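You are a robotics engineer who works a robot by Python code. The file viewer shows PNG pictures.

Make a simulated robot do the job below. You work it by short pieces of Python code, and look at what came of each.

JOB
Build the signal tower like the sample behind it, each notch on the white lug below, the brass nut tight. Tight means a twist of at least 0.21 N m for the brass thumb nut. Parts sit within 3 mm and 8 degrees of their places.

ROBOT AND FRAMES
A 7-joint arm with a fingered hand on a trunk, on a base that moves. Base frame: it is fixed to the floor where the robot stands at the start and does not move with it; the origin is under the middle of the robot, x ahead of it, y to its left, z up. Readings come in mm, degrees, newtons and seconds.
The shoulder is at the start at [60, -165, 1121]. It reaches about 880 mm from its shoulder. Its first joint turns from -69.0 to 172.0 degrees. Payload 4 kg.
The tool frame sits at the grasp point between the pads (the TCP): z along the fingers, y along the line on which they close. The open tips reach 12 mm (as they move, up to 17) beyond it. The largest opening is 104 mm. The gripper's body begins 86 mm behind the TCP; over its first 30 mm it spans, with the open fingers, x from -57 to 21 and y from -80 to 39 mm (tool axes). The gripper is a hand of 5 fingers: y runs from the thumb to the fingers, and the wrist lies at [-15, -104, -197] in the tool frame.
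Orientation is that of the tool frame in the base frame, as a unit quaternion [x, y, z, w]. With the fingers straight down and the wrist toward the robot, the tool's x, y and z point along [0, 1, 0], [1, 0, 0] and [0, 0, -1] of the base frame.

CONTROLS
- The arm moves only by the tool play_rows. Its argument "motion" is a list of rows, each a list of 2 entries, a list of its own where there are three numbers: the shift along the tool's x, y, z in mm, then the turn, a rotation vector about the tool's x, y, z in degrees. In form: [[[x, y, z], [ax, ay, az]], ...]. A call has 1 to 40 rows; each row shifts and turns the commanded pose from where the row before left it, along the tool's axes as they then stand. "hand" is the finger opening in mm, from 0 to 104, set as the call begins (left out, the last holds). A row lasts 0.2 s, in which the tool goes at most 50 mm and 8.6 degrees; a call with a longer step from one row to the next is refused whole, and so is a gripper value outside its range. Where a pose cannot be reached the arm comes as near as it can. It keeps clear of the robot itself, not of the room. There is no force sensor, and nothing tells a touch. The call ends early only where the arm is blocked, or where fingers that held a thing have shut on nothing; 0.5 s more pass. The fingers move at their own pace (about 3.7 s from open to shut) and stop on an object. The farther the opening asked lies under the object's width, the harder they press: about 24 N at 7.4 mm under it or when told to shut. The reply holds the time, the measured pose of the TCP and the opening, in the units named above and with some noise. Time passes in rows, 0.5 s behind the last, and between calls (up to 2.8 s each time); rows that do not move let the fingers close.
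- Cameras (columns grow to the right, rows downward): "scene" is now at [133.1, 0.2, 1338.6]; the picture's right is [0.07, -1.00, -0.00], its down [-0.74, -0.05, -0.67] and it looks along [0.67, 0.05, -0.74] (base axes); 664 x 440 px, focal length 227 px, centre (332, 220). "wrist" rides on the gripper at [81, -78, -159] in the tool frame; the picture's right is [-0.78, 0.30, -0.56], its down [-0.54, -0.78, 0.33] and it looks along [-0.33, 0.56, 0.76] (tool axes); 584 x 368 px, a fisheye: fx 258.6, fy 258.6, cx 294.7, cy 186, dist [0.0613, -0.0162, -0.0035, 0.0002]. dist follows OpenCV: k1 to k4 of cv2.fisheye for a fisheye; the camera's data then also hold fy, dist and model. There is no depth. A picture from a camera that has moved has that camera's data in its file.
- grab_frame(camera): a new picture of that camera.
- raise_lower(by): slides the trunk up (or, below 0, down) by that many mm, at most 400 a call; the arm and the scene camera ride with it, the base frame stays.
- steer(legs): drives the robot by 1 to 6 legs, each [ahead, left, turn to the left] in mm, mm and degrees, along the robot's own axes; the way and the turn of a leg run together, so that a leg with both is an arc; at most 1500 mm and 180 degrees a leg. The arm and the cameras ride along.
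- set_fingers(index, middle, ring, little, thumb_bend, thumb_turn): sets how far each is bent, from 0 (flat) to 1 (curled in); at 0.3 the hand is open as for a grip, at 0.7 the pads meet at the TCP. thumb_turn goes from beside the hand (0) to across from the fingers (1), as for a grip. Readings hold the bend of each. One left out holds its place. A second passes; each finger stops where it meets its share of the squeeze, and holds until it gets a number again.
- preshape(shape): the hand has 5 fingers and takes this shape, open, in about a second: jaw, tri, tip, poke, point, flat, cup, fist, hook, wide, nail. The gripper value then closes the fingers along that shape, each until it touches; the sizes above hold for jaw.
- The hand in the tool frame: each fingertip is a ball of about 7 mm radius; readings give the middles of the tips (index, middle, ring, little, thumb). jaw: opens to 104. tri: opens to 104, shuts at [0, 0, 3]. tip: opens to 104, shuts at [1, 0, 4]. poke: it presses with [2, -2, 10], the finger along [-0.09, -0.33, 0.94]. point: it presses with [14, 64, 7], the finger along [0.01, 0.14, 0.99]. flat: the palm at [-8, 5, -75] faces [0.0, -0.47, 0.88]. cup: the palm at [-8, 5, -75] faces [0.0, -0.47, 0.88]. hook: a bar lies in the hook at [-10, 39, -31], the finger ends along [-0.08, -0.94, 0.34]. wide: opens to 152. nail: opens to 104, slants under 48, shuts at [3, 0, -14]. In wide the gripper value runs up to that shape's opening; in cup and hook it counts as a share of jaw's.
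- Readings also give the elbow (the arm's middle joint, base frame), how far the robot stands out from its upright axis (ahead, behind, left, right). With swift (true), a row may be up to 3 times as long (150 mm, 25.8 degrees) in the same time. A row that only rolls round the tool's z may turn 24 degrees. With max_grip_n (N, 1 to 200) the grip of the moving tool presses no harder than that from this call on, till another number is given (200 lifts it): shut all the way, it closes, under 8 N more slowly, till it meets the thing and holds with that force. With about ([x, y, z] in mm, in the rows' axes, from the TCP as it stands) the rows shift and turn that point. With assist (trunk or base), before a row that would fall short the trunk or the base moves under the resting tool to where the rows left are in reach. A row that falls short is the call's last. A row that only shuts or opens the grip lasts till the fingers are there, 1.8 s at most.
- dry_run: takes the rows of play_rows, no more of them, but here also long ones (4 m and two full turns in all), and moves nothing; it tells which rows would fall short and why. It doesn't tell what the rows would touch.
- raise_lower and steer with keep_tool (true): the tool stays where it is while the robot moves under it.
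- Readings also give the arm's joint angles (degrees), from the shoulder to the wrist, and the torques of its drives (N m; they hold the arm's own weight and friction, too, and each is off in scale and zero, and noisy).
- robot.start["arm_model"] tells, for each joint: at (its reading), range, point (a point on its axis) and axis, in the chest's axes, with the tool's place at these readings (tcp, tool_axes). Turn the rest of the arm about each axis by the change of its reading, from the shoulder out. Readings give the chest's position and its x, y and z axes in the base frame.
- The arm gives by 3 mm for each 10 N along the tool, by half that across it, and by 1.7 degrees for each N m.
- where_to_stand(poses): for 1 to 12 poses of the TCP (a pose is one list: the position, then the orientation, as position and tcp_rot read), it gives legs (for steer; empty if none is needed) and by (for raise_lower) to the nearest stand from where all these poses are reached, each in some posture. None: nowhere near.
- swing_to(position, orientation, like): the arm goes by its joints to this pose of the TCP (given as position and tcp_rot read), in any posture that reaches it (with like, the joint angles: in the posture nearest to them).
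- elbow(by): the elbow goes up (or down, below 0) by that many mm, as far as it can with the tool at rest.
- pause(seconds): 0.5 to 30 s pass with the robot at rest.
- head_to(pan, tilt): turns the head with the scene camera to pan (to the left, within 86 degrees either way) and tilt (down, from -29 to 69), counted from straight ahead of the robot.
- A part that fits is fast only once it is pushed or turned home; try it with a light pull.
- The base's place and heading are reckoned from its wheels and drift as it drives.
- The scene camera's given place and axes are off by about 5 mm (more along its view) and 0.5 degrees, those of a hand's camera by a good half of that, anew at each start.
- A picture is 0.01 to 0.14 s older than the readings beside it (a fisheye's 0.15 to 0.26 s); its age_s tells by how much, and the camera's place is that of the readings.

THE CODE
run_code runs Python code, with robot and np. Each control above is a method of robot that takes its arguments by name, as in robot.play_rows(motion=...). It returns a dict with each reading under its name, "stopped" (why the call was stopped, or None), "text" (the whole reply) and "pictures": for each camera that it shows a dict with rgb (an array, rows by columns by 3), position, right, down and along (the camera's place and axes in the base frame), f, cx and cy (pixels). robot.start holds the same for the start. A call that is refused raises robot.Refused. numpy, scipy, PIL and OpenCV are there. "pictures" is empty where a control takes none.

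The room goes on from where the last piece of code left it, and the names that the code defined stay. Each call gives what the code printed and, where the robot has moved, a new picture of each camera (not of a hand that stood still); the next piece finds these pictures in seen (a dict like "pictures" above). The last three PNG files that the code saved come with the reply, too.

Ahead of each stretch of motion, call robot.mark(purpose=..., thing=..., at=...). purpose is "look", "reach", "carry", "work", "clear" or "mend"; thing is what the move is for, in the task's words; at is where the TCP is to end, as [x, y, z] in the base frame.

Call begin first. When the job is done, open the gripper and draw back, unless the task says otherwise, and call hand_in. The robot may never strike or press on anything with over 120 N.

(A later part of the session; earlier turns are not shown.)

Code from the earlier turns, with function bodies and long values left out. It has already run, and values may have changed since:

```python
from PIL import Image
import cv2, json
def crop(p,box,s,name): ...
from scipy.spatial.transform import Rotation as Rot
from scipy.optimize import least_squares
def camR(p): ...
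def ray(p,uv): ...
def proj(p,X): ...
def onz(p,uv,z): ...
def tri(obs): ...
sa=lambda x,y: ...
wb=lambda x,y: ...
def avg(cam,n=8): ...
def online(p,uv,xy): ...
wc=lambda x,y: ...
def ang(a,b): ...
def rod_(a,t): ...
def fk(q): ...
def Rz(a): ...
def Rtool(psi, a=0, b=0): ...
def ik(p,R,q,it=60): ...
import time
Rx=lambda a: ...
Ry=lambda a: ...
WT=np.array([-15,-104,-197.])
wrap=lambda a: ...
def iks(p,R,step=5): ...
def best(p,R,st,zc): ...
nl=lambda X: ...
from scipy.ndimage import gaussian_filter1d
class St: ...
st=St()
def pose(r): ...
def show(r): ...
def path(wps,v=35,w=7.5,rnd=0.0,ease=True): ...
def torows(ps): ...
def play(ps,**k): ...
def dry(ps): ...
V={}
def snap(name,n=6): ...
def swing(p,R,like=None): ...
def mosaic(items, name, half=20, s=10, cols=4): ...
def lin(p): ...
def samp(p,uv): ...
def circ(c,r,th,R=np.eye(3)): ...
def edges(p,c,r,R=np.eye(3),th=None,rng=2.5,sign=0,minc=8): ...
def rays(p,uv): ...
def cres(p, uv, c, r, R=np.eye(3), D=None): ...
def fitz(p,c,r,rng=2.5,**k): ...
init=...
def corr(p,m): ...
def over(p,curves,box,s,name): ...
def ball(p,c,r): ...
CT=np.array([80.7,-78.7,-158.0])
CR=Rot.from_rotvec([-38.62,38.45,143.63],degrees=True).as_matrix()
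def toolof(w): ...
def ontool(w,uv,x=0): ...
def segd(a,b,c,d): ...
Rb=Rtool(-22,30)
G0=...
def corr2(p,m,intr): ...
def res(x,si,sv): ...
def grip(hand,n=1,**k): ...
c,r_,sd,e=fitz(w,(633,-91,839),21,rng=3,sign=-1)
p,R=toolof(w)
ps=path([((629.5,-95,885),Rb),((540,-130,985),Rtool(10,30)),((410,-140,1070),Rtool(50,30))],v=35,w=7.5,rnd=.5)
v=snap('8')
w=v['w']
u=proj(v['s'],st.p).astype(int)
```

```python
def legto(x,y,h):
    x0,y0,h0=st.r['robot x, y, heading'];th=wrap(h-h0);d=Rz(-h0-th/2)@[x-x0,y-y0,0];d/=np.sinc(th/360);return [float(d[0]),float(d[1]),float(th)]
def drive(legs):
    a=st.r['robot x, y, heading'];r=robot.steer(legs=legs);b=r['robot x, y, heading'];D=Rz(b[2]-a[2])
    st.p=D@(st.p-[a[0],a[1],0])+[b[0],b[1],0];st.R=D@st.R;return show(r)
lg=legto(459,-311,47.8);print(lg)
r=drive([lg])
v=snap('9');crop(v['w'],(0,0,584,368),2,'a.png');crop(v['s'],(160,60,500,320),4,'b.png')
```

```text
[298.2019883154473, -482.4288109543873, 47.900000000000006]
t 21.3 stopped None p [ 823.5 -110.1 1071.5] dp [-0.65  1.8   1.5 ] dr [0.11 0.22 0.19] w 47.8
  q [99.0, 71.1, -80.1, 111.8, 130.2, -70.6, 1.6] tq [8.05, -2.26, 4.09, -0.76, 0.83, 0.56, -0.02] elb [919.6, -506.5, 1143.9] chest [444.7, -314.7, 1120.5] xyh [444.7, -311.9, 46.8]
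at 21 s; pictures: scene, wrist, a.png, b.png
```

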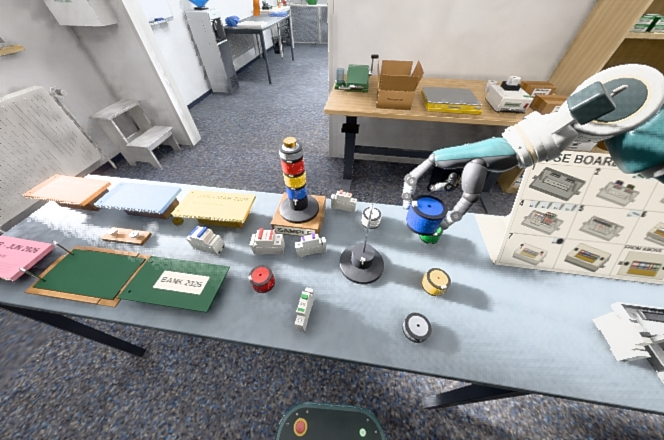

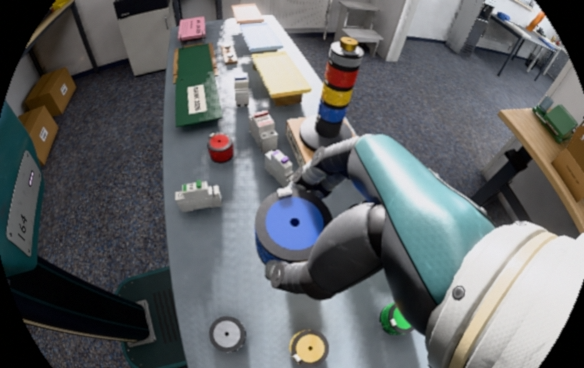

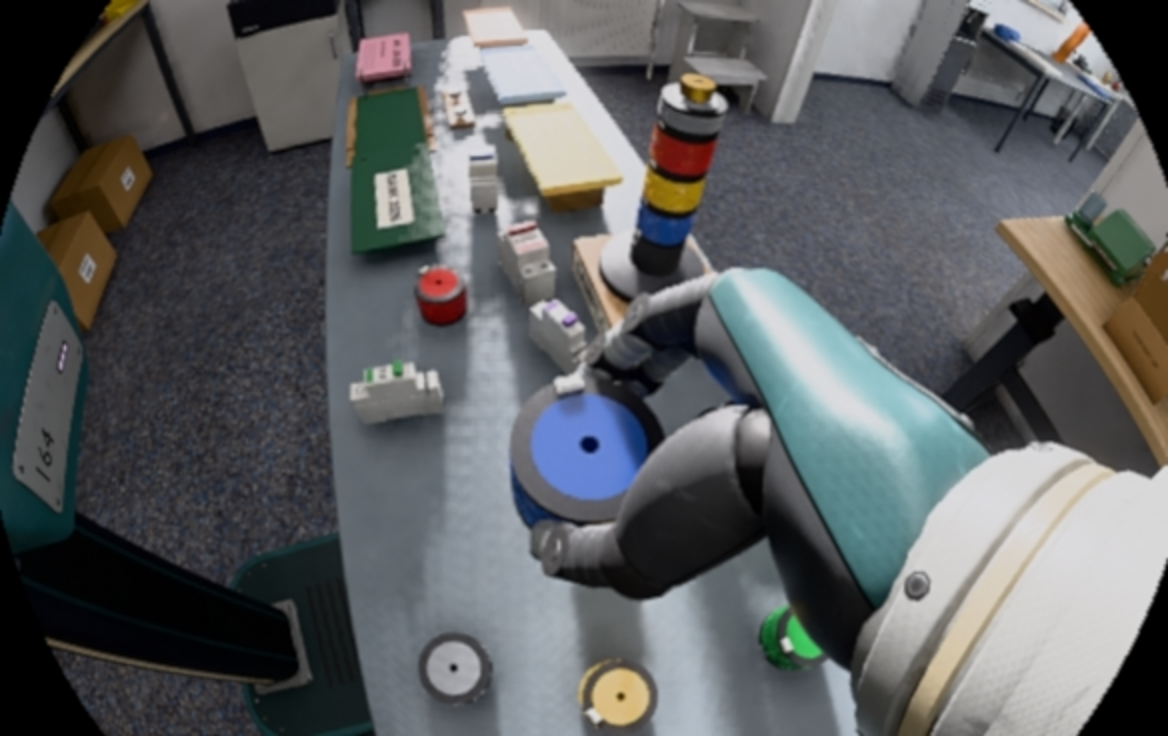

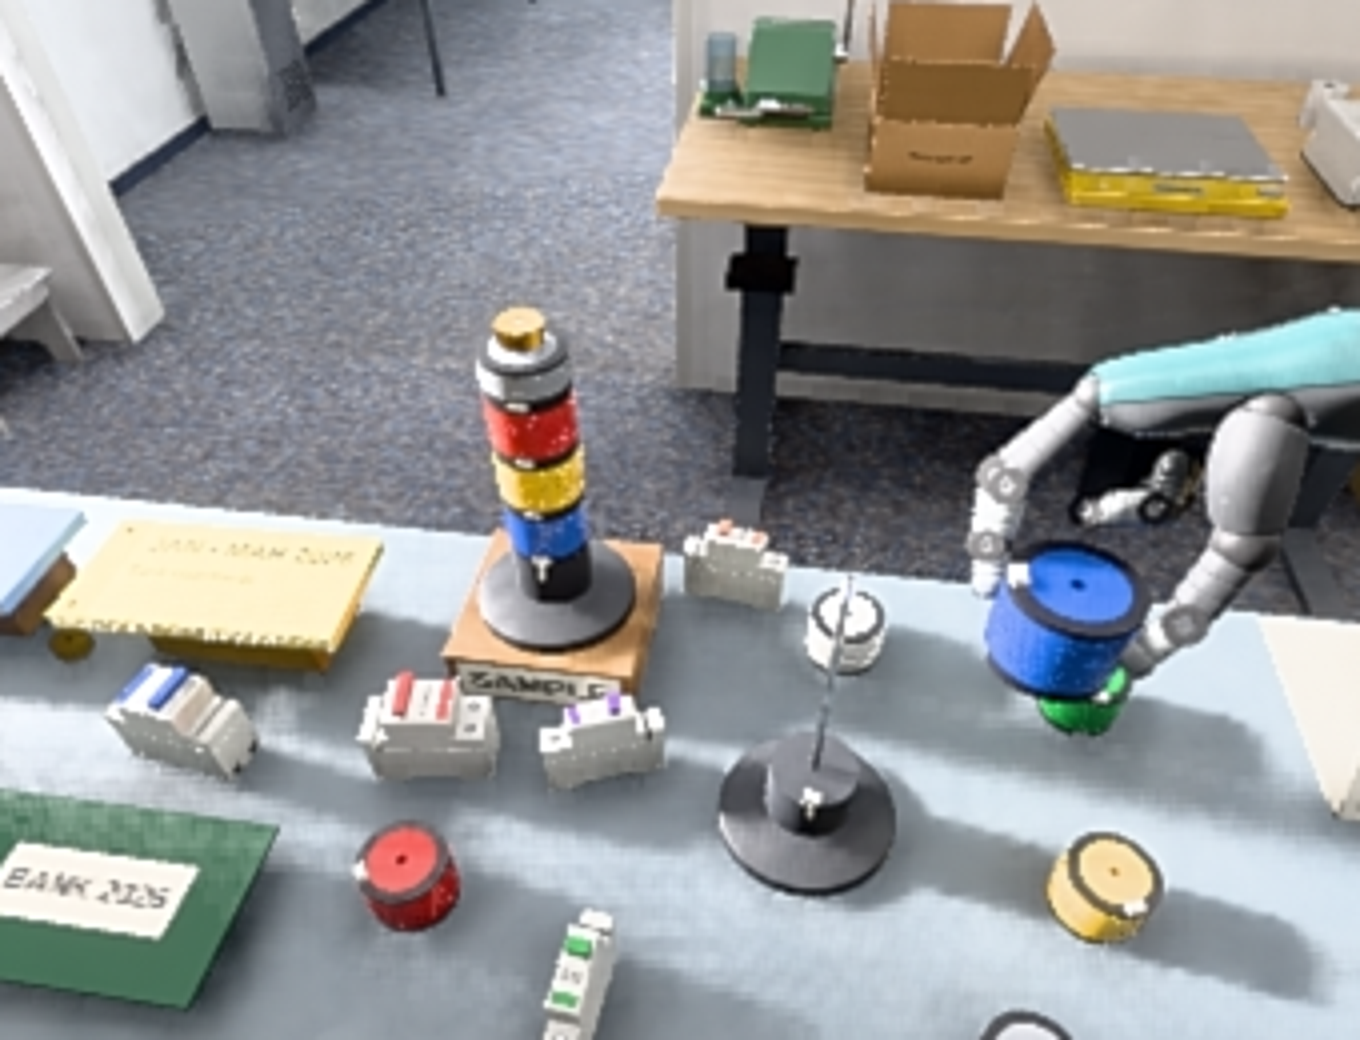

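```python
def linepts(p,A,B,n=30,hw=3.0,rng=3.0,wpx=None):
    # centre line of a thin rod by paired edges
    t=np.linspace(0,1,n)[:,None];X=np.array(A)+(np.array(B)-A)*t;a=proj(p,X);d=proj(p,X+(np.array(B)-A)*1e-3)-a
    nn=np.stack([d[:,1],-d[:,0]],1);nn/=np.linalg.norm(nn,axis=1)[:,None];d/=np.linalg.norm(d,axis=1)[:,None]
    side=np.cross(np.array(B)-A,X-p['position']);side/=np.linalg.norm(side,axis=1)[:,None]
    h=np.abs(((proj(p,X+side*hw)-a)*nn).sum(1));out=[];H,W=p['rgb'].shape[:2]
    for i in range(n):
        if not(4<a[i,0]<W-5 and 4<a[i,1]<H-5):continue
        s=np.arange(-14,14.01,.1);pr=np.mean([samp(p,a[i]+nn[i]*s[:,None]+d[i]*o) for o in(-1,0,1)],0)
        m=np.linalg.norm(gaussian_filter1d(pr,5,axis=0,order=1),axis=1)*10;hh=max(h[i],.9)
        c=np.arange(-rng,rng+.01,.05);sc=np.sqrt(np.interp(c-hh,s,m)*np.interp(c+hh,s,m));j=sc.argmax()
        if sc[j]>5 and 0<j<len(c)-1: out.append(a[i]+nn[i]*c[j])
    return np.array(out).reshape(-1,2)
def lres(p,uv,A,B):
    n=np.cross(np.array(A)-p['position'],np.array(B)-p['position']);n/=np.linalg.norm(n);return raysv(p,uv)@n*p['f']
def raysv(p,uv):
    uv=np.array(uv,float);x=(uv[:,0]-p['cx'])/p['f'];y=(uv[:,1]-p['cy'])/p.get('fy',p['f'])
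    if p.get('model')=='fisheye':
        td=np.maximum(np.hypot(x,y),1e-9);k=p['dist'];t=td.copy()
        for i in range(6): t=t-(t*(1+k[0]*t**2+k[1]*t**4+k[2]*t**6+k[3]*t**8)-td)/(1+3*k[0]*t**2+5*k[1]*t**4+7*k[2]*t**6+9*k[3]*t**8)
        d=np.stack([np.sin(t)*x/td,np.sin(t)*y/td,np.cos(t)],1)
    else:
        d=np.stack([x,y,np.ones_like(x)],1);d/=np.linalg.norm(d,axis=1)[:,None]
    return d@camR(p).T
rays=raysv
def grid(ims,name,cols=3):
    W=max(i.width for i in ims);H=max(i.height for i in ims);im=Image.new('RGB',(W*min(cols,len(ims)),H*((len(ims)+cols-1)//cols)))
    for i,t in enumerate(ims): im.paste(t,((i%cols)*W,(i//cols)*H))
    im.save(name)
def around(p,X,h): u=proj(p,X).round().astype(int);return (int(u[0]-h),int(u[1]-h),int(u[0]+h),int(u[1]+h))
TH36=np.arange(0,360,10)
ims=[]
for k in '012346':
    w=V[k]['w'];c=np.array([820.,-11])
    ims.append(over(w,[circ(np.r_[c,855],28,TH36),circ(np.r_[c,807],60,TH36),circ(np.r_[c,799],60,TH36),[np.r_[c,z] for z in range(855,1023,8)]],around(w,np.r_[c,830],75),3,None))
grid(ims,'a.png')
print(mosaic([(V['1']['w'],(60,72)),(V['2']['w'],(14,104)),(V['4']['w'],(32,76))],'b.png',18,12,3))
```

```text
[(42, 54), (-4, 86), (14, 58)]
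at 21 s; pictures: a.png, b.png
```

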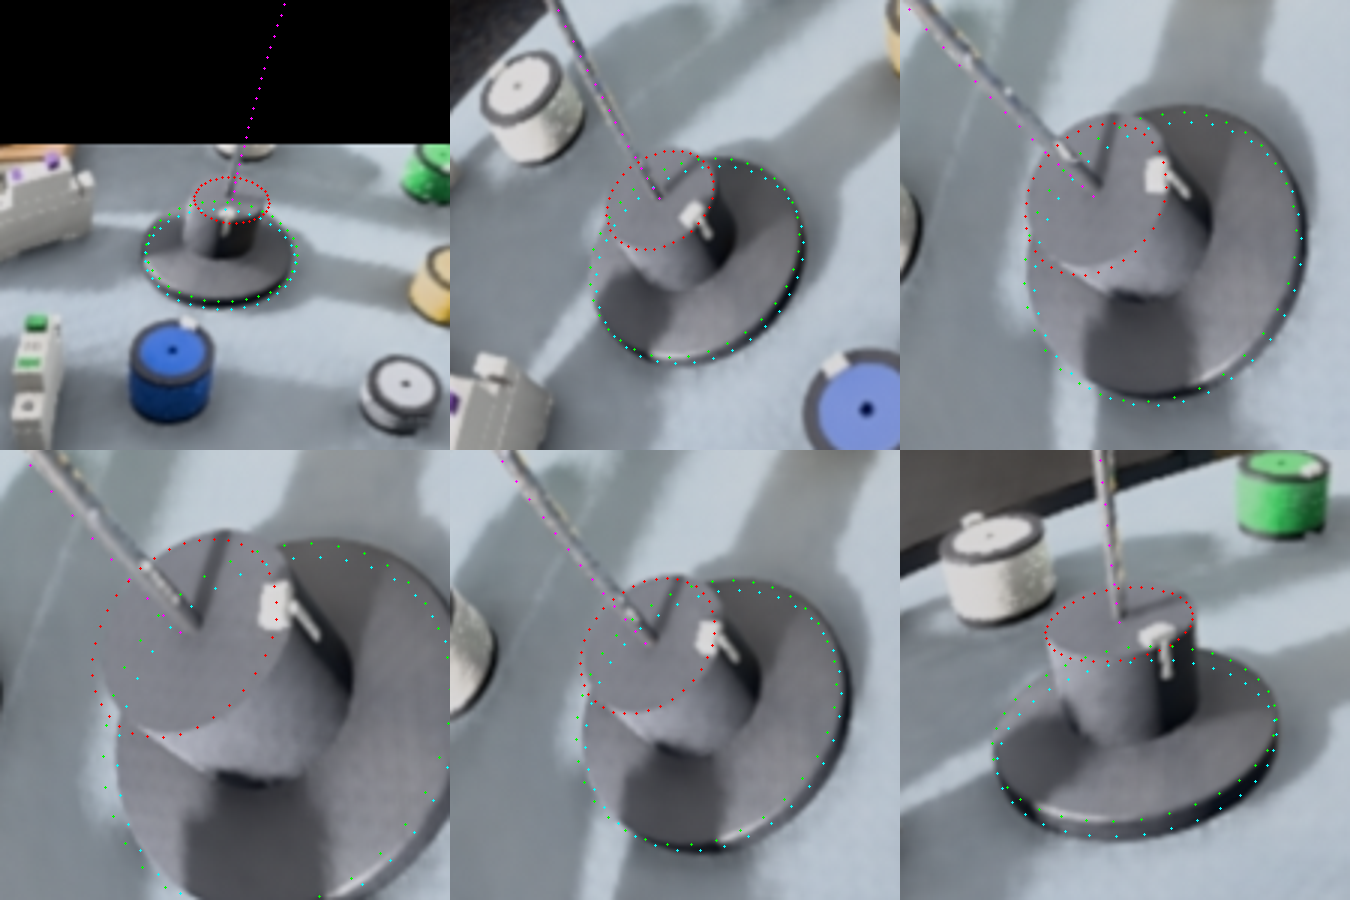

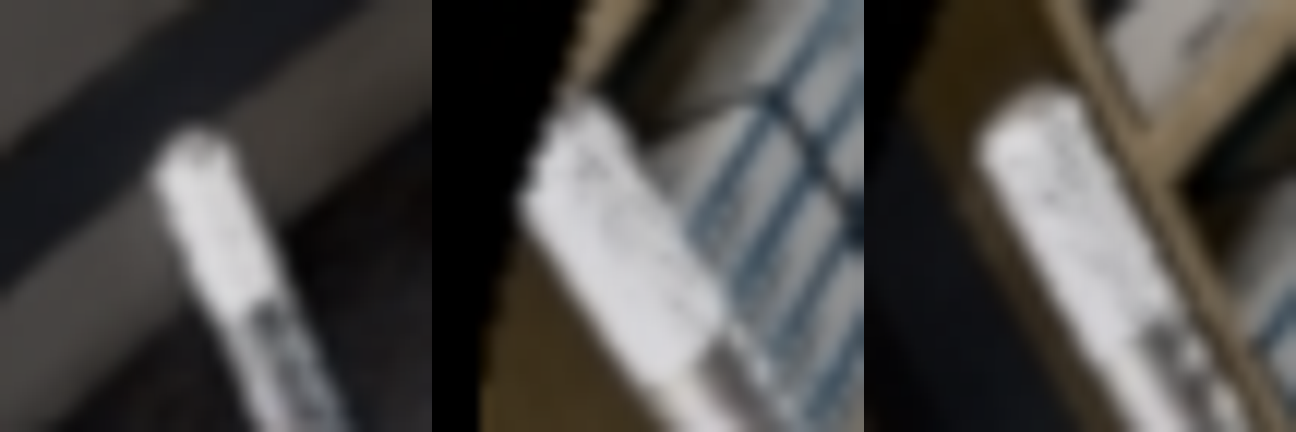

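```python
J7=np.array([0,.6,.8])
def setpose(p,o,R):
    q=dict(p);q['position']=o;q['right'],q['down'],q['along']=R.T;return q
def wcam(p,m,pv,G=None):
    o=np.array(p['position'],float);R=camR(p);Rt=R@CR.T;Wc=o+Rt@(WT-CT)
    D=Rot.from_rotvec(pv[3:6]+pv[6]*(Rt@J7),degrees=True).as_matrix()
    o=Wc+D@(o-Wc)+pv[:3];R=D@R
    o=o+R@m[:3];R=R@Rot.from_rotvec(m[3:6],degrees=True).as_matrix()
    if G is not None: D=Rz(G[2]);o=D@(o-PIV)+PIV+[G[0],G[1],0];R=D@R
    return setpose(p,o,R)
def scam(p,m,pv,G=None):
    q=corr(p,m+pv[:6]);o=q['position'];R=camR(q)
    if G is not None: D=Rz(G[2]);o=D@(o-PIV)+PIV+[G[0],G[1],0];R=D@R
    return setpose(p,o,R)
PIV=np.array([820.,-10,0]);SW=np.array([.7]*3+[.15]*3+[.4]);SS=np.array([.3]*3+[.05]*3+[1])
OB={}
def ringobs(k,cam,n,uv,rng=1.5):
    w=V[k][cam];c,r_,sd,e=fitz(w,onz(w,uv,G0[n][2]),21,rng=rng,sign=-1)
    ok=abs(r_-21.1)<1 and sd<.35 and len(e)>20
    if ok: OB.setdefault((k,cam),{})[n]=(proj(w,c),max(.12,sd*.7)*(48/len(e))**2)
    else: print('bad',k,cam,n,c,round(r_,2),round(sd,2),len(e))
    return c
init['3']['yel']=(165.5,78.5)
init['6']=dict(blue2=(292.2,224),cap=(376.3,103.5),yel=(332.7,43.9),red=(42,278),white=(168.5,36.5),green=(264,12))
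init['7']=dict(cap=(377,101.8),yel=(334.8,43.2),red=(40,276.9),white=(169,34.5),green=(265,10.5))
init['9']=dict(cap=(226.3,333.3),yel=(310,348),red=(219,141))
for k in init:
    for n,uv in init[k].items(): ringobs(k,'w',n,uv)
for k,L in [('0','blue cap yel red green white')]:
    for n in L.split(): ringobs(k,'s',n,np.array(dict(blue=sa(827,622),cap=sa(1029,536),yel=sa(954,394),green=sa(795,290),red=sa(457,752),white=sa(570,352))[n])-.5,1.2)
for n,uv in dict(red=(260,274.3),yel=(438,277.3),cap=(418.5,325),white=(371.5,213)).items(): print(n,ringobs('9','s',n,uv,1.2))
def rodobs(k,cam,c,z0,z1,rng=4,w=None):
    w=V[k][cam] if w is None else w;A=np.r_[c,z0].astype(float);B=np.r_[c,z1].astype(float)
    side=np.cross([0,0,1],A-w['position']);side/=np.linalg.norm(side)
    for it in range(2):
        e=linepts(w,A,B,n=40,rng=rng if it==0 else 1.2)
        s=least_squares(lambda x:lres(w,e,A+side*x[0],B+side*x[1]),[0,0],loss='cauchy',f_scale=.4);A=A+side*s.x[0];B=B+side*s.x[1]
    e=e[np.abs(s.fun)<.7];OB.setdefault((k,cam),{})['rod']=e;print(k,cam,'rod',len(e),round(np.std(s.fun),2),A,B);return e
ims=[]
for k,c,z1 in [('1',(820,-11),1015),('2',(820,-14),1015),('3',(820,-14),1015),('4',(820,-13),1015),('5',(822,-9),1015),('6',(820,-11),1015),('7',(820,-11),1015)]:
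    e=rodobs(k,'w',c,865,z1);u=e.mean(0).astype(int);ims.append(over(V[k]['w'],[e],(u[0]-55,u[1]-55,u[0]+55,u[1]+55),4,None))
e=rodobs('0','s',(822,-8),865,1015,2);u=e.mean(0).astype(int);ims.append(over(V['0']['s'],[e],(u[0]-27,u[1]-27,u[0]+28,u[1]+28),8,None))
c9=onz(V['9']['s'],(363.6,251),855);print(c9)
e=rodobs('9','s',c9[:2],865,1015,2);u=e.mean(0).astype(int);ims.append(over(V['9']['s'],[e],(u[0]-27,u[1]-27,u[0]+28,u[1]+28),8,None))
grid(ims,'a.png')
```

```text
bad 0 w yel [ 916.82 -169.26  839.  ] 21.28 0.39 48
bad 6 w green [1050.1   -72.19  839.  ] 20.7 0.36 41
bad 7 w white [957.93  83.6  839.  ] 21.84 0.37 48
bad 7 w green [1055.47  -73.23  839.  ] 21.05 0.4 42
bad 9 w red [567.26 116.7  839.  ] 23.95 0.42 17
bad 0 s green [1042.47  -67.46  839.  ] 19.59 0.29 44
red [567.77 110.64 839.  ]
yel [ 897.3  -170.75  839.  ]
cap [ 776.46 -205.96  822.  ]
white [930.02  83.32 839.  ]
1 w rod 33 0.25 [819.49  -9.61 865.  ] [ 820.09  -11.23 1015.  ]
2 w rod 35 0.41 [820.   -13.85 865.  ] [ 820.    -13.93 1015.  ]
3 w rod 18 0.43 [819.96 -15.07 865.  ] [ 820.01  -13.73 1015.  ]
4 w rod 37 0.31 [819.99 -12.79 865.  ] [ 820.02  -13.62 1015.  ]
5 w rod 24 0.35 [821.78  -8.16 865.  ] [ 822.47  -10.78 1015.  ]
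6 w rod 15 0.31 [820.12 -11.53 865.  ] [ 820.34  -12.52 1015.  ]
7 w rod 13 0.46 [820.1  -11.46 865.  ] [ 820.63  -13.84 1015.  ]
0 s rod 39 0.28 [822.02  -5.95 865.  ] [ 822.     -8.19 1015.  ]
[803.44  -8.09 855.  ]
9 s rod 34 0.35 [803.17  -7.73 865.  ] [ 803.78   -8.52 1015.  ]
at 21 s; pictures: a.png
```

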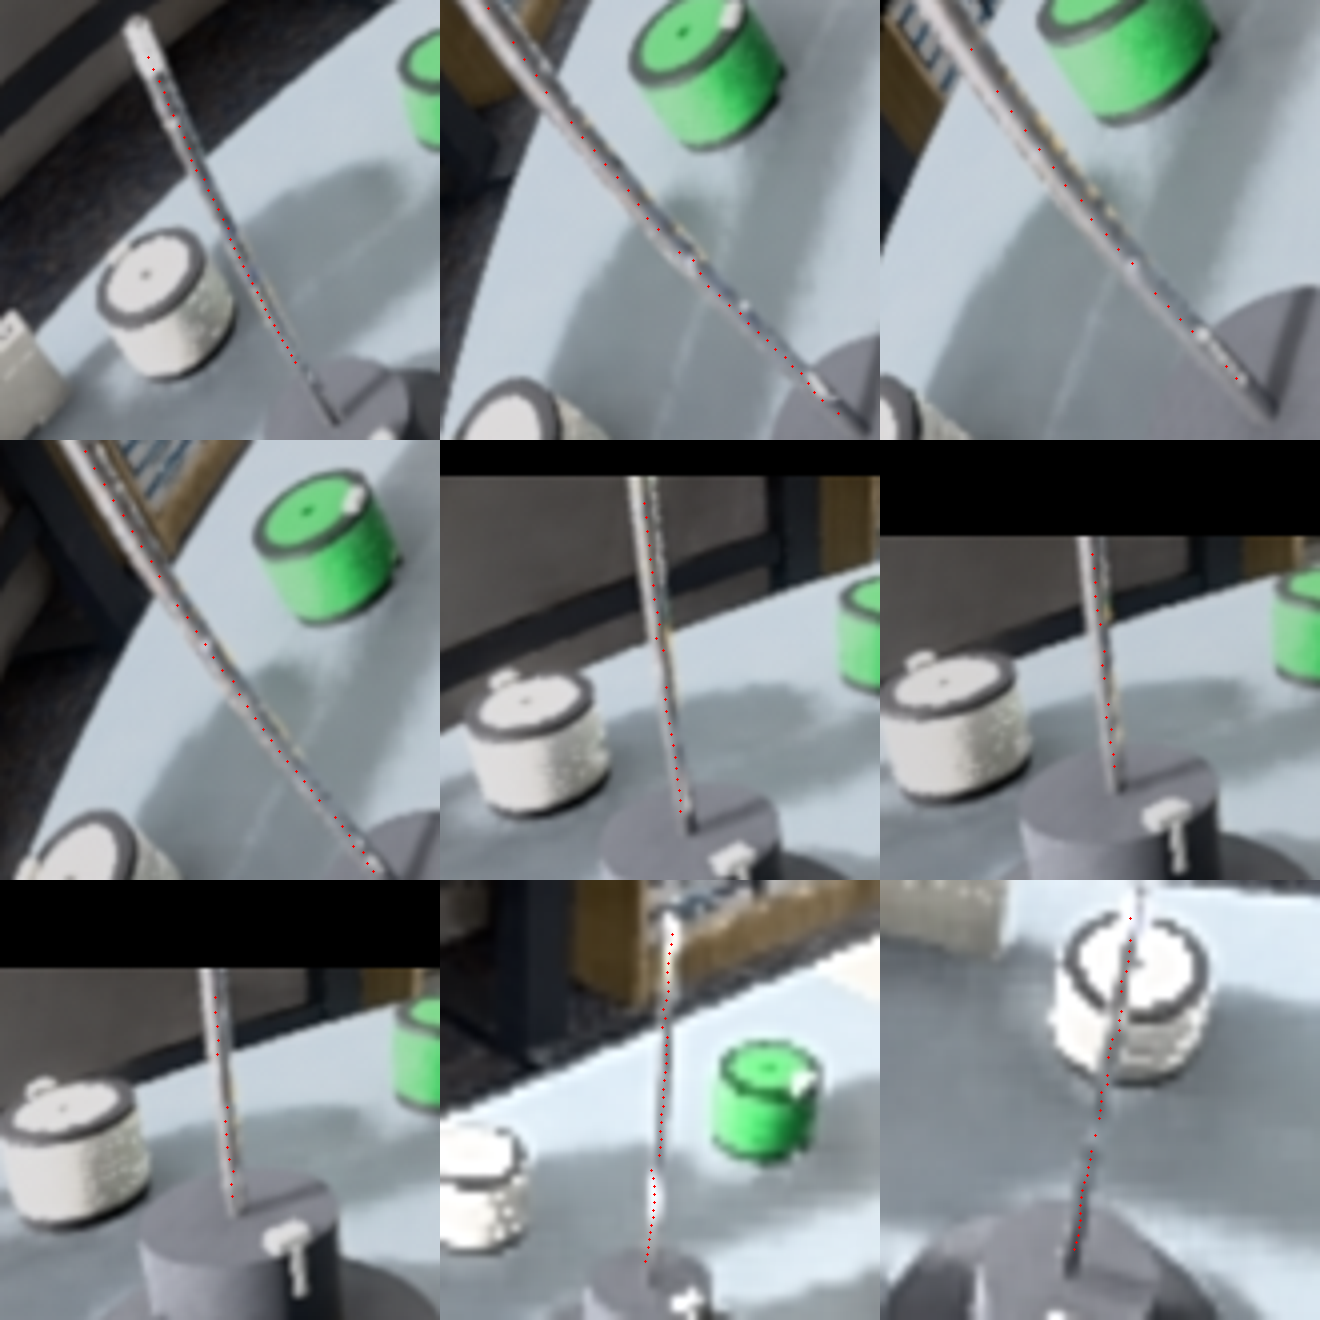

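```python
OB['1','w']['tip']=(np.array([42+185/12-.5,54+143/12-.5]),.5)
OB['4','w']['tip']=(np.array([14+(1020-864)/12-.5,58+110/12-.5]),.6)
ringobs('9','w','red',(218.5,140.3),1.0)
def blob(p,uv,rad,fn,thr):
    x0,y0=int(round(uv[0]))-rad,int(round(uv[1]))-rad;a=fn(lin(p)[y0:y0+2*rad+1,x0:x0+2*rad+1])
    lo,hi=thr(a);wt=np.clip((a-lo)/(hi-lo),0,1)
    n,lab=cv2.connectedComponents((wt>0).astype(np.uint8));wt=wt*(lab==lab[rad,rad])*(lab>0)
    yy,xx=np.mgrid[:2*rad+1,:2*rad+1];return np.array([x0+(wt*xx).sum()/wt.sum(),y0+(wt*yy).sum()/wt.sum()])
EP={k:0 for k in '012345678'};EP['9']=1
PAR=dict(mw=np.zeros(6),ms=np.zeros(7),zm=np.array([840.]),zc=np.array([823.]),rod=np.array([820,-11,1022.]),G1=np.array([17.,0,0]))
for n in G0: PAR[n]=np.array(G0[n][:2],float)
def camof(k,cam,P=None):
    P=PAR if P is None else P;G=P['G%d'%EP[k]] if EP[k] else None;pv=P.get((k,cam),np.zeros(7))
    return wcam(V[k]['w'],P['mw'],pv,G) if cam=='w' else scam(V[k]['s'],P['ms'],pv,G)
def lm(n,P=None):
    P=PAR if P is None else P
    if n=='tip':return P['rod']
    return P[n] if len(P[n])==3 else np.r_[P[n],P['zc'] if n=='cap' else P['zm']]
def vres(kc,P):
    w=camof(*kc,P);out=[]
    for n,o in OB[kc].items():
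        if n=='rod': out.append(lres(w,o,P['rod'],P['rod']-[0,0,150])/(.25*np.sqrt(len(o)/3)))
        elif callable(o): out.append(o(w,P))
        else: out.append((proj(w,lm(n,P))-o[0])/o[1])
    return np.concatenate(out)
PRI={'mw':(np.zeros(6),np.array([3,3,4,.3,.3,.3])),'ms':(np.zeros(7),np.array([5,5,8,.5,.5,.5,.01]))}
COV={}
def BA(free=None,views=None,verbose=True):
    views=list(OB) if views is None else views
    for kc in views: PAR.setdefault(kc,np.zeros(7));PRI.setdefault(kc,(np.zeros(7),SW if kc[1]=='w' else SS))
    keys=list(PAR) if free is None else free;ix=np.cumsum([0]+[len(PAR[k]) for k in keys])
    def un(x):
        P=dict(PAR)
        for i,k in enumerate(keys):P[k]=x[ix[i]:ix[i+1]]
        return P
    pk=[k for k in keys if k in PRI]
    rob=lambda r:r/(1+(r/2.5)**2)**.25
    pri=lambda P:np.concatenate([np.zeros(1)]+[(P[k]-PRI[k][0])/PRI[k][1] for k in pk])
    def f(x): P=un(x);return np.concatenate([pri(P)]+[rob(vres(kc,P)) for kc in views])
    class Spy(dict):
        def __getitem__(s,k): s.used.add(k);return dict.__getitem__(s,k)
        def get(s,k,d=None): s.used.add(k);return dict.get(s,k,d)
    use=[]
    for kc in views: S=Spy(PAR);S.used=set();vres(kc,S);use.append(S.used)
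    def jac(x):
        P=un(x);b=[pri(P)]+[rob(vres(kc,P)) for kc in views];off=np.cumsum([0]+[len(a) for a in b]);J=np.zeros((off[-1],len(x)))
        for i,k in enumerate(keys):
            for j in range(ix[i],ix[i+1]):
                y=x.copy();y[j]+=1e-3;Q=un(y);J[:off[1],j]=(pri(Q)-b[0])/1e-3
                for m,kc in enumerate(views):
                    if k in use[m]: J[off[m+1]:off[m+2],j]=(rob(vres(kc,Q))-b[m+1])/1e-3
        return J
    x=np.concatenate([PAR[k] for k in keys]).astype(float);c0=np.sum(f(x)**2)
    for it in range(12):
        J=jac(x);H=J.T@J+1e-5*np.eye(len(x));dx=-np.linalg.solve(H,J.T@f(x))
        for a in(1,.5,.25,.1,0):
            c=np.sum(f(x+a*dx)**2)
            if c<=c0:break
        x=x+a*dx;done=c0-c<.02;c0=c
        if done:break
    PAR.update(un(x));C=np.linalg.inv(H);sd=np.sqrt(np.diag(C));COV.update(C=C,un=un,x=x)
    print('chi2',round(c0,1),'n',J.shape)
    if verbose:
        for i,k in enumerate(keys):
            if verbose is True or k in verbose: print(k,PAR[k],'+-',sd[ix[i]:ix[i+1]],('rms',round(np.sqrt(np.mean(vres(k,PAR)**2)),1)) if k in OB else '')
def unc(fn):
    x=COV['x'];y=fn(COV['un'](x));J=np.array([(fn(COV['un'](x+1e-3*e))-y)/1e-3 for e in np.eye(len(x))]).T
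    return y,np.sqrt(np.diag(J@COV['C']@J.T))
t0=time.time();BA();print(time.time()-t0)
```

```text
bad 9 w red [568.59 116.24 839.  ] 24.6 0.33 21
Traceback (most recent call last):
  File "code33", line 45, in BA
    for kc in views: S=Spy(PAR);S.used=set();vres(kc,S);use.append(S.used)
                                             ~~~~^^^^^^
  File "code33", line 21, in vres
    w=camof(*kc,P);out=[]
  File "code33", line 15, in camof
    return wcam(V[k]['w'],P['mw'],pv,G) if cam=='w' else scam(V[k]['s'],P['ms'],pv,G)
                                                         ~~~~^^^^^^^^^^^^^^^^^^^^^^^^
  File "code32", line 13, in scam
    q=corr(p,m+pv[:6]);o=q['position'];R=camR(q)
             ~^~~~~~~
ValueError: operands could not be broadcast together with shapes (7,) (6,)
at 21 s; pictures: none, as the robot has not moved
```

```python
def scam(p,m,pv,G=None):
    q=corr(p,m[:6]+pv[:6]);o=q['position'];R=camR(q)
    if G is not None: D=Rz(G[2]);o=D@(o-PIV)+PIV+[G[0],G[1],0];R=D@R
    return setpose(p,o,R)
OB['9','w']['red']=(np.array([218.6,140.5]),.5)
t0=time.time();BA();print(time.time()-t0)
def lugbox(c,a,R=np.eye(3),r0=21.5,r1=27.5,hw=6,h=3.5):
    M=R@Rz(a);C=np.array([[r0,-hw],[r1,-hw],[r1,hw],[r0,hw],[r0,-hw]]);pts=[np.r_[C[i]+(C[i+1]-C[i])*s,h] for i in range(4) for s in(0,.33,.66)]+[np.r_[C[i],0] for i in range(4)]
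    return np.array(c)+np.array(pts)@M.T
ims=[]
for k in '123456':
    w=camof(k,'w');c=np.r_[PAR['rod'][:2],856]
    ims.append(over(w,[circ(c,28,TH36),circ(c,3,TH36[::3]),lugbox(c,-141)],around(w,c,37),6,None))
grid(ims,'a.png')
```

```text
chi2 126.8 n (435, 112)
mw [-2.15  1.51  0.71 -0.29  0.37 -0.03] +- [0.85 1.56 2.05 0.08 0.12 0.17] 
ms [-2.68 -4.87  3.41 -0.4   0.61 -0.17  0.  ] +- [1.98 2.32 2.36 0.11 0.15 0.15 0.01] 
zm [838.59] +- [2.85] 
zc [823.44] +- [2.89] 
rod [ 816.11  -11.9  1024.41] +- [1.05 0.93 2.56] 
G1 [11.33 -2.27  0.26] +- [1.72 1.55 0.12] 
blue [690.46 -81.38] +- [0.74 0.68] 
blue2 [630.39 -90.81] +- [0.72 0.66] 
cap [ 791.9  -209.24] +- [0.85 0.75] 
yel [ 913.71 -173.9 ] +- [1.13 1.01] 
green [1038.1   -73.48] +- [1.69 1.34] 
white [943.96  78.54] +- [1.53 1.35] 
red [582.72 105.94] +- [1.12 1.21] 
('1', 'w') [ 0.65 -0.45 -0.66  0.04  0.01  0.04  0.01] +- [0.47 0.5  0.54 0.11 0.08 0.12 0.19] ('rms', np.float64(0.5))
('0', 'w') [-0.13 -0.02  0.34  0.04 -0.08  0.02  0.02] +- [0.67 0.67 0.66 0.12 0.11 0.13 0.21] ('rms', np.float64(0.5))
('2', 'w') [-1.13 -2.1   0.9   0.1  -0.07  0.26 -0.61] +- [0.48 0.47 0.53 0.1  0.1  0.11 0.19] ('rms', np.float64(0.5))
('3', 'w') [ 0.53  1.27  0.27  0.04 -0.12  0.08  0.21] +- [0.51 0.49 0.58 0.11 0.11 0.12 0.19] ('rms', np.float64(0.5))
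('4', 'w') [ 0.34  0.92  0.06 -0.13 -0.09 -0.06  0.04] +- [0.45 0.45 0.51 0.1  0.1  0.11 0.19] ('rms', np.float64(0.4))
('5', 'w') [-0.93  0.64 -0.2  -0.23  0.01 -0.28  0.24] +- [0.39 0.44 0.43 0.11 0.07 0.11 0.18] ('rms', np.float64(0.5))
('6', 'w') [ 0.26 -0.34  0.67  0.02  0.04  0.03  0.03] +- [0.39 0.43 0.45 0.11 0.08 0.11 0.19] ('rms', np.float64(0.5))
('7', 'w') [ 0.3   0.26 -1.05 -0.02  0.11  0.    0.  ] +- [0.43 0.5  0.48 0.12 0.09 0.12 0.19] ('rms', np.float64(0.6))
('9', 'w') [ 0.17 -0.11 -0.36 -0.09 -0.14 -0.05 -0.01] +- [0.67 0.66 0.63 0.12 0.13 0.13 0.26] ('rms', np.float64(0.4))
('0', 's') [ 0.03 -0.05 -0.03  0.02  0.02 -0.    0.  ] +- [0.3  0.3  0.3  0.05 0.05 0.05 1.  ] ('rms', np.float64(0.4))
('9', 's') [-0.04  0.03  0.03 -0.02 -0.02  0.    0.  ] +- [0.3  0.3  0.3  0.05 0.05 0.05 1.  ] ('rms', np.float64(0.4))
1.154409408569336
at 21 s; pictures: a.png
```

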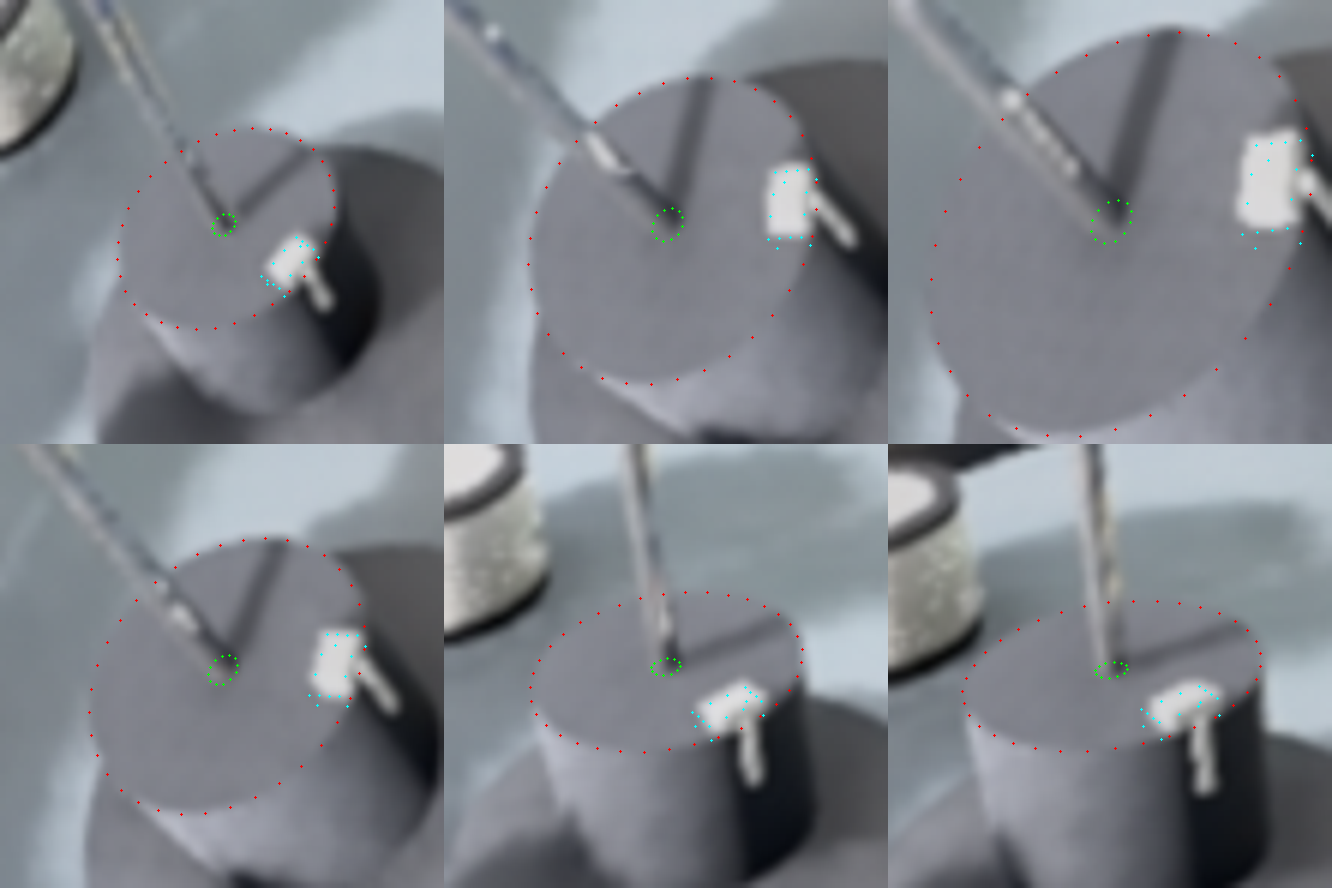

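```python
def circobs(kc,name,fn,th=None,rng=1.5,sign=0,minc=6,sig=.2,neff=6,mask=None):
    w=camof(*kc);c,r,R=fn(PAR);e=edges(w,c,r,R,th=th,rng=rng,sign=sign,minc=minc)
    if mask is not None and len(e): e=e[mask(e)]
    if len(e)<4: OB.setdefault(kc,{}).pop(name,None);return e
    def f(w,P,e=e): c,r,R=fn(P);return cres(w,e,c,r,R)/(sig*np.sqrt(max(len(e)/neff,1)))
    f.e=e;f.fn=fn;OB.setdefault(kc,{})[name]=f;return e
I3=np.eye(3)
PAR['boss']=np.array([856.5,28.]);PAR['fl']=np.array([806.,60.])
fboss=lambda P:(np.r_[P['rod'][:2],P['boss'][0]],P['boss'][1],I3)
ffl=lambda P:(np.r_[P['rod'][:2],P['fl'][0]],P['fl'][1],I3)
def az(w,c): d=np.array(c)[:2]-w['position'][:2];return np.degrees(np.arctan2(d[1],d[0]))
LUG=-137.5
ims=[]
for k in '1234567':
    w=camof(k,'w');a=az(w,PAR['rod']);th=np.arange(0,360,6.)
    e1=circobs((k,'w'),'boss',fboss,th=th[np.abs(wrap(th-LUG))>25],minc=5,sig=.25)
    d=np.abs(wrap(th-a));e2=circobs((k,'w'),'fl',ffl,th=th[(d>38)&(d<85)],sign=1,rng=2.5,sig=.3,neff=3)
    ims.append(over(w,[e1,e2],around(w,np.r_[PAR['rod'][:2],830],72),3,None))
grid(ims[:6],'a.png')
BA(verbose=['mw','ms','zm','zc','rod','boss','fl','G1'])
# apparent radii of blue standing on the table
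for k in '56':
    w=camof(k,'w');c=lm('blue2');a=az(w,c)
    print(k,[np.round(fitz(w,c,r,rng=2,**kw)[1],2) for r,kw in[(21,dict(sign=-1)),(28,dict(th=a+np.arange(50,100,4))),(3.7,dict(sign=1))]],fitz(w,c,3.7,rng=2,sign=1)[0]-c)
w=camof('7','w');c7=fitz(w,lm('blue2'),21,sign=-1,rng=3)[0];print(c7,fitz(w,lm('blue2'),21,sign=-1,rng=3)[1])
w6=camof('6','w');c6=lm('blue2')
mod=lambda c,R=I3,a=None,H=40:[circ(c,21,TH36,R),circ(c,28,TH36,R),circ(c-R[:,2]*H,28,TH36,R),circ(c,3.6,TH36[::3],R)]+([] if a is None else [lugbox(c,a,R,21,27,5.5,3.5)])
grid([over(w6,mod(c6,I3,16),(240,175,345,290),6,None),over(w,mod(c7,I3,16),(240,175,345,290),6,None)],'b.png')
```

```text
chi2 230.5 n (787, 116)
mw [-1.93  1.55  1.21 -0.3   0.26  0.04] +- [0.79 1.55 2.04 0.08 0.11 0.17] 
ms [-2.48 -4.12  3.25 -0.32  0.56 -0.08  0.  ] +- [1.92 2.27 2.34 0.11 0.15 0.14 0.01] 
zm [838.44] +- [2.82] 
zc [823.06] +- [2.86] 
rod [ 816.34  -12.07 1024.52] +- [0.95 0.91 2.54] 
G1 [12.12 -2.3   0.25] +- [1.67 1.53 0.12] 
boss [856.47  28.06] +- [2.78 0.12] 
fl [807.68  59.59] +- [2.92 0.38] 
5 [np.float64(20.66), np.float64(28.49), np.float64(3.05)] [-0.04  0.01  0.  ]
6 [np.float64(20.67), np.float64(28.44), np.float64(3.12)] [-0.03  0.04  0.  ]
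[631.22 -91.46 838.44] 20.687554663188145
at 21 s; pictures: a.png, b.png
```

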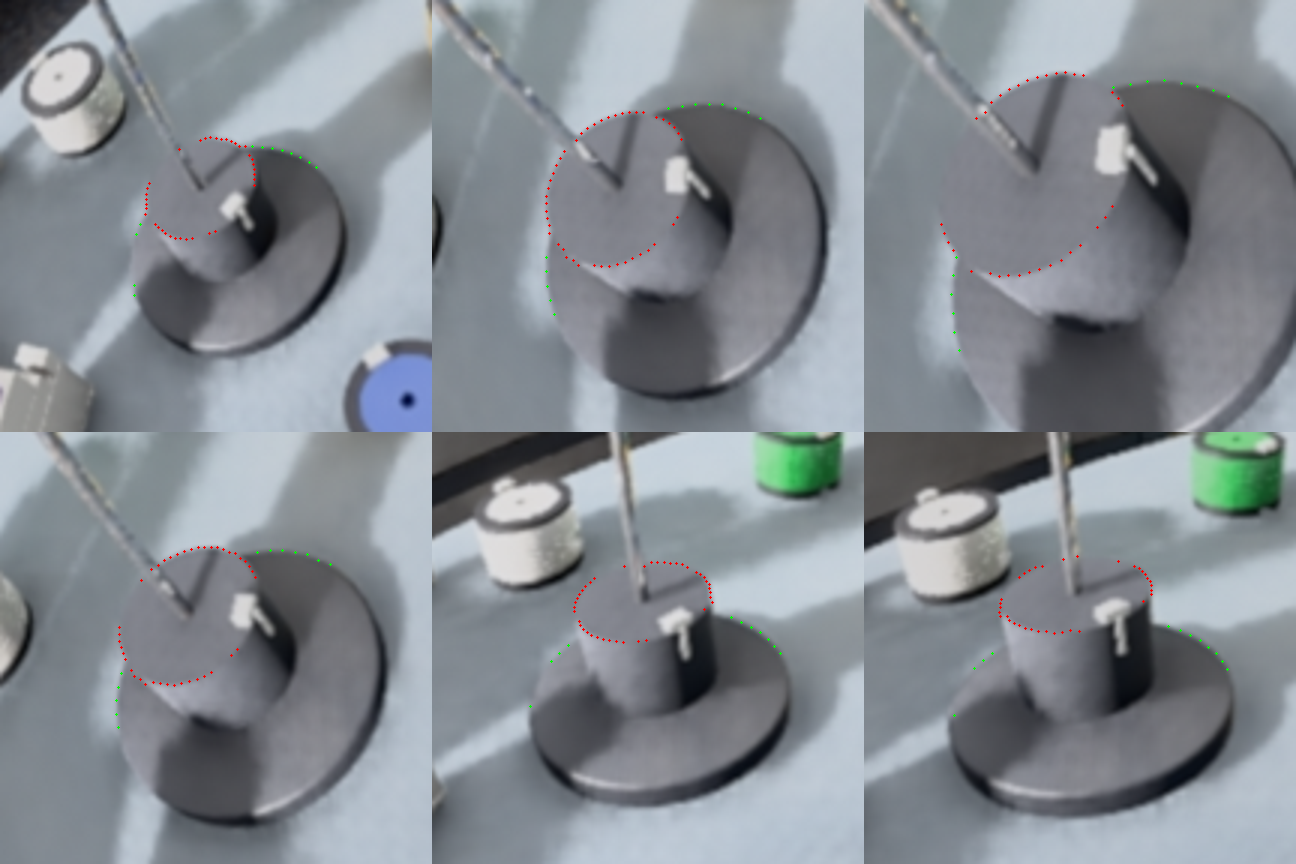

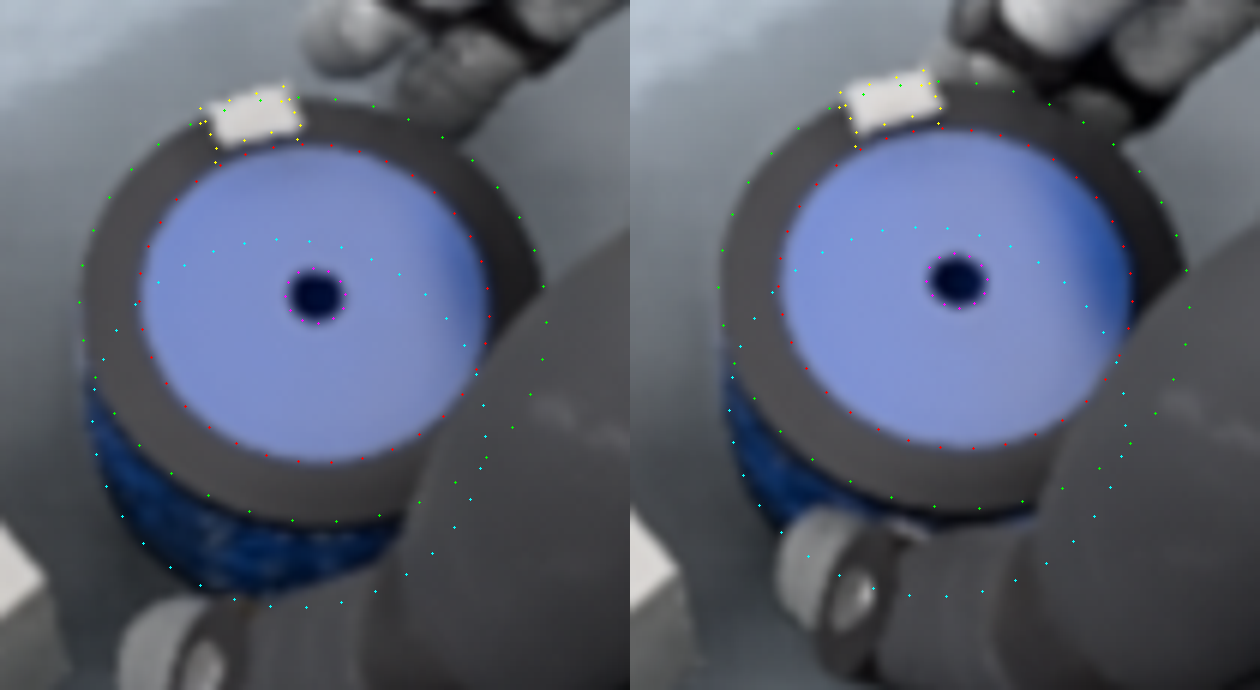

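```python
HM={}
def hold(name,k,c,lug,H=40,tilt=1.0):
    w=camof(k,'w');C=camR(w);HM[name]=dict(c=C.T@(c-w['position']),R=C.T@Rz(lug),H=H)
    PAR[name]=np.zeros(5);PRI[name]=(np.zeros(5),np.array([2,2,.7,tilt,tilt]))
def held(name,k,P=None):
    P=PAR if P is None else P;w=camof(k,'w',P);C=camR(w);h=HM[name];x=P[name];R=C@h['R']
    return w['position']+C@h['c']+R@x[:3],R@Rot.from_rotvec([x[3],x[4],0],degrees=True).as_matrix()
def nuis(name,val,sd):
    if name not in PAR: PAR[name]=np.array([float(val)]);PRI[name]=(np.array([float(val)]),np.array([sd]))
def hfn(name,k,rn,dz=0):
    def f(P): c,R=held(name,k,P);return c-R[:,2]*(P[dz][0] if isinstance(dz,str) else dz),P[rn][0],R
    return f
def silobs(kc,name,fn,z0,z1,rn,sides=(1,-1),rng=1.5,sig=.25,n=10):
    w=camof(*kc);c,R=fn(PAR);ax=R[:,2];r=PAR[rn][0];pts=[];sg=[]
    d=c-w['position'];d=d-ax*(d@ax);L=np.linalg.norm(d);d/=L;sd_=np.cross(ax,d)
    for s_ in sides:
        u=s_*sd_*np.sqrt(1-(r/L)**2)-d*r/L
        for z in np.linspace(z0,z1,n):
            X=c-ax*z+u*r;a=proj(w,X);t=proj(w,X-ax)-a;t/=np.linalg.norm(t);nn=np.array([t[1],-t[0]])
            s=np.arange(-rng-1.5,rng+1.51,.1);m=np.linalg.norm(gaussian_filter1d(samp(w,a+nn*s[:,None]),6,axis=0,order=1),axis=1)*10;m[np.abs(s)>rng]=0;i=m.argmax()
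            if m[i]>6 and abs(s[i])<rng-.15: pts.append(a+nn*s[i]);sg.append(s_)
    e=np.array(pts)
    def f(w,P):
        c,R=fn(P);n_=np.cross(raysv(w,e),R[:,2]);n_/=np.linalg.norm(n_,axis=1)[:,None];d=c-w['position']
        return (np.abs(n_@d)-P[rn][0])/np.linalg.norm(d)*w['f']/(sig*np.sqrt(max(len(e)/4,1)))
    f.e=e;OB.setdefault(kc,{})[name]=f;return e
nuis('ri_w',20.67,.04);nuis('rh_w',3.1,.2);nuis('ri_s',21,.5);nuis('rb_s',28,.5);nuis('H',40,1)
hold('hb','7',c7,15.3)
def heldobs(name,k,rng=2,Hn='H',ri='ri_w',scene=True):
    PAR.setdefault((k,'w'),np.zeros(7))
    e=[circobs((k,'w'),'h_in',hfn(name,k,ri),sign=-1,rng=rng,sig=.12,neff=8),circobs((k,'w'),'h_hole',hfn(name,k,'rh_w'),sign=1,rng=1.5,sig=.15,neff=3)]
    if not scene: return e,[]
    s_=camof(k,'s');c,R=held(name,k);d=R.T@(s_['position']-c);a=np.degrees(np.arctan2(d[1],d[0]));th=a+np.arange(-66,67,6)
    f=[circobs((k,'s'),'h_in',hfn(name,k,'ri_s'),sign=-1,rng=rng,sig=.2),circobs((k,'s'),'h_bot',hfn(name,k,'rb_s',Hn),th=th[np.abs(wrap(th))>20],sign=1,rng=rng,sig=.25,neff=4),
       silobs((k,'s'),'h_sil',lambda P:held(name,k,P),6,PAR[Hn][0]-5,'rb_s',rng=rng)]
    return e,f
for it in range(2):
    e,f=heldobs('hb','9',2.5-it);BA(verbose=['mw','ms','zm','rod','G1','hb','ri_s','rb_s','H',('9','w')] if it else False)
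c,R=held('hb','9');print(c,R[:,2]*57.3,np.degrees(np.arctan2(R[1,0],R[0,0])),unc(lambda P:held('hb','9',P)[0]-P['rod']))
grid([over(camof('9','w'),e+mod(c,R,0)[1:],(240,175,345,290),6,None),over(camof('9','s'),f+mod(c,R,0)[1:3],around(camof('9','s'),c-[0,0,15],29),12,None)],'a.png')
```

```text
chi2 330.4 n (975, 126)
chi2 298.2 n (971, 126)
mw [-1.89  1.36  1.17 -0.29  0.26  0.04] +- [0.76 1.49 2.03 0.08 0.11 0.17] 
ms [-2.14 -4.5   3.65 -0.33  0.55 -0.08  0.  ] +- [1.58 2.03 2.21 0.09 0.13 0.14 0.01] 
zm [838.86] +- [2.73] 
rod [ 816.23  -12.2  1024.74] +- [0.93 0.87 2.51] 
G1 [11.74 -2.49  0.25] +- [1.51 1.47 0.12] 
('9', 'w') [ 0.2  -0.05 -0.56 -0.07 -0.18 -0.08 -0.06] +- [0.66 0.65 0.58 0.11 0.12 0.13 0.22] ('rms', np.float64(0.8))
ri_s [21.13] +- [0.2] 
rb_s [27.67] +- [0.23] 
H [41.86] +- [0.47] 
hb [-0.4  -0.04  0.07  0.68 -0.58] +- [0.15 0.1  0.36 0.4  0.35] 
[ 834.81 -109.89 1082.04] [ 1.16  0.05 57.29] 134.5402820511901 (array([ 18.58, -97.69,  57.3 ]), array([0.79, 0.6 , 0.68]))
at 21 s; pictures: a.png
```

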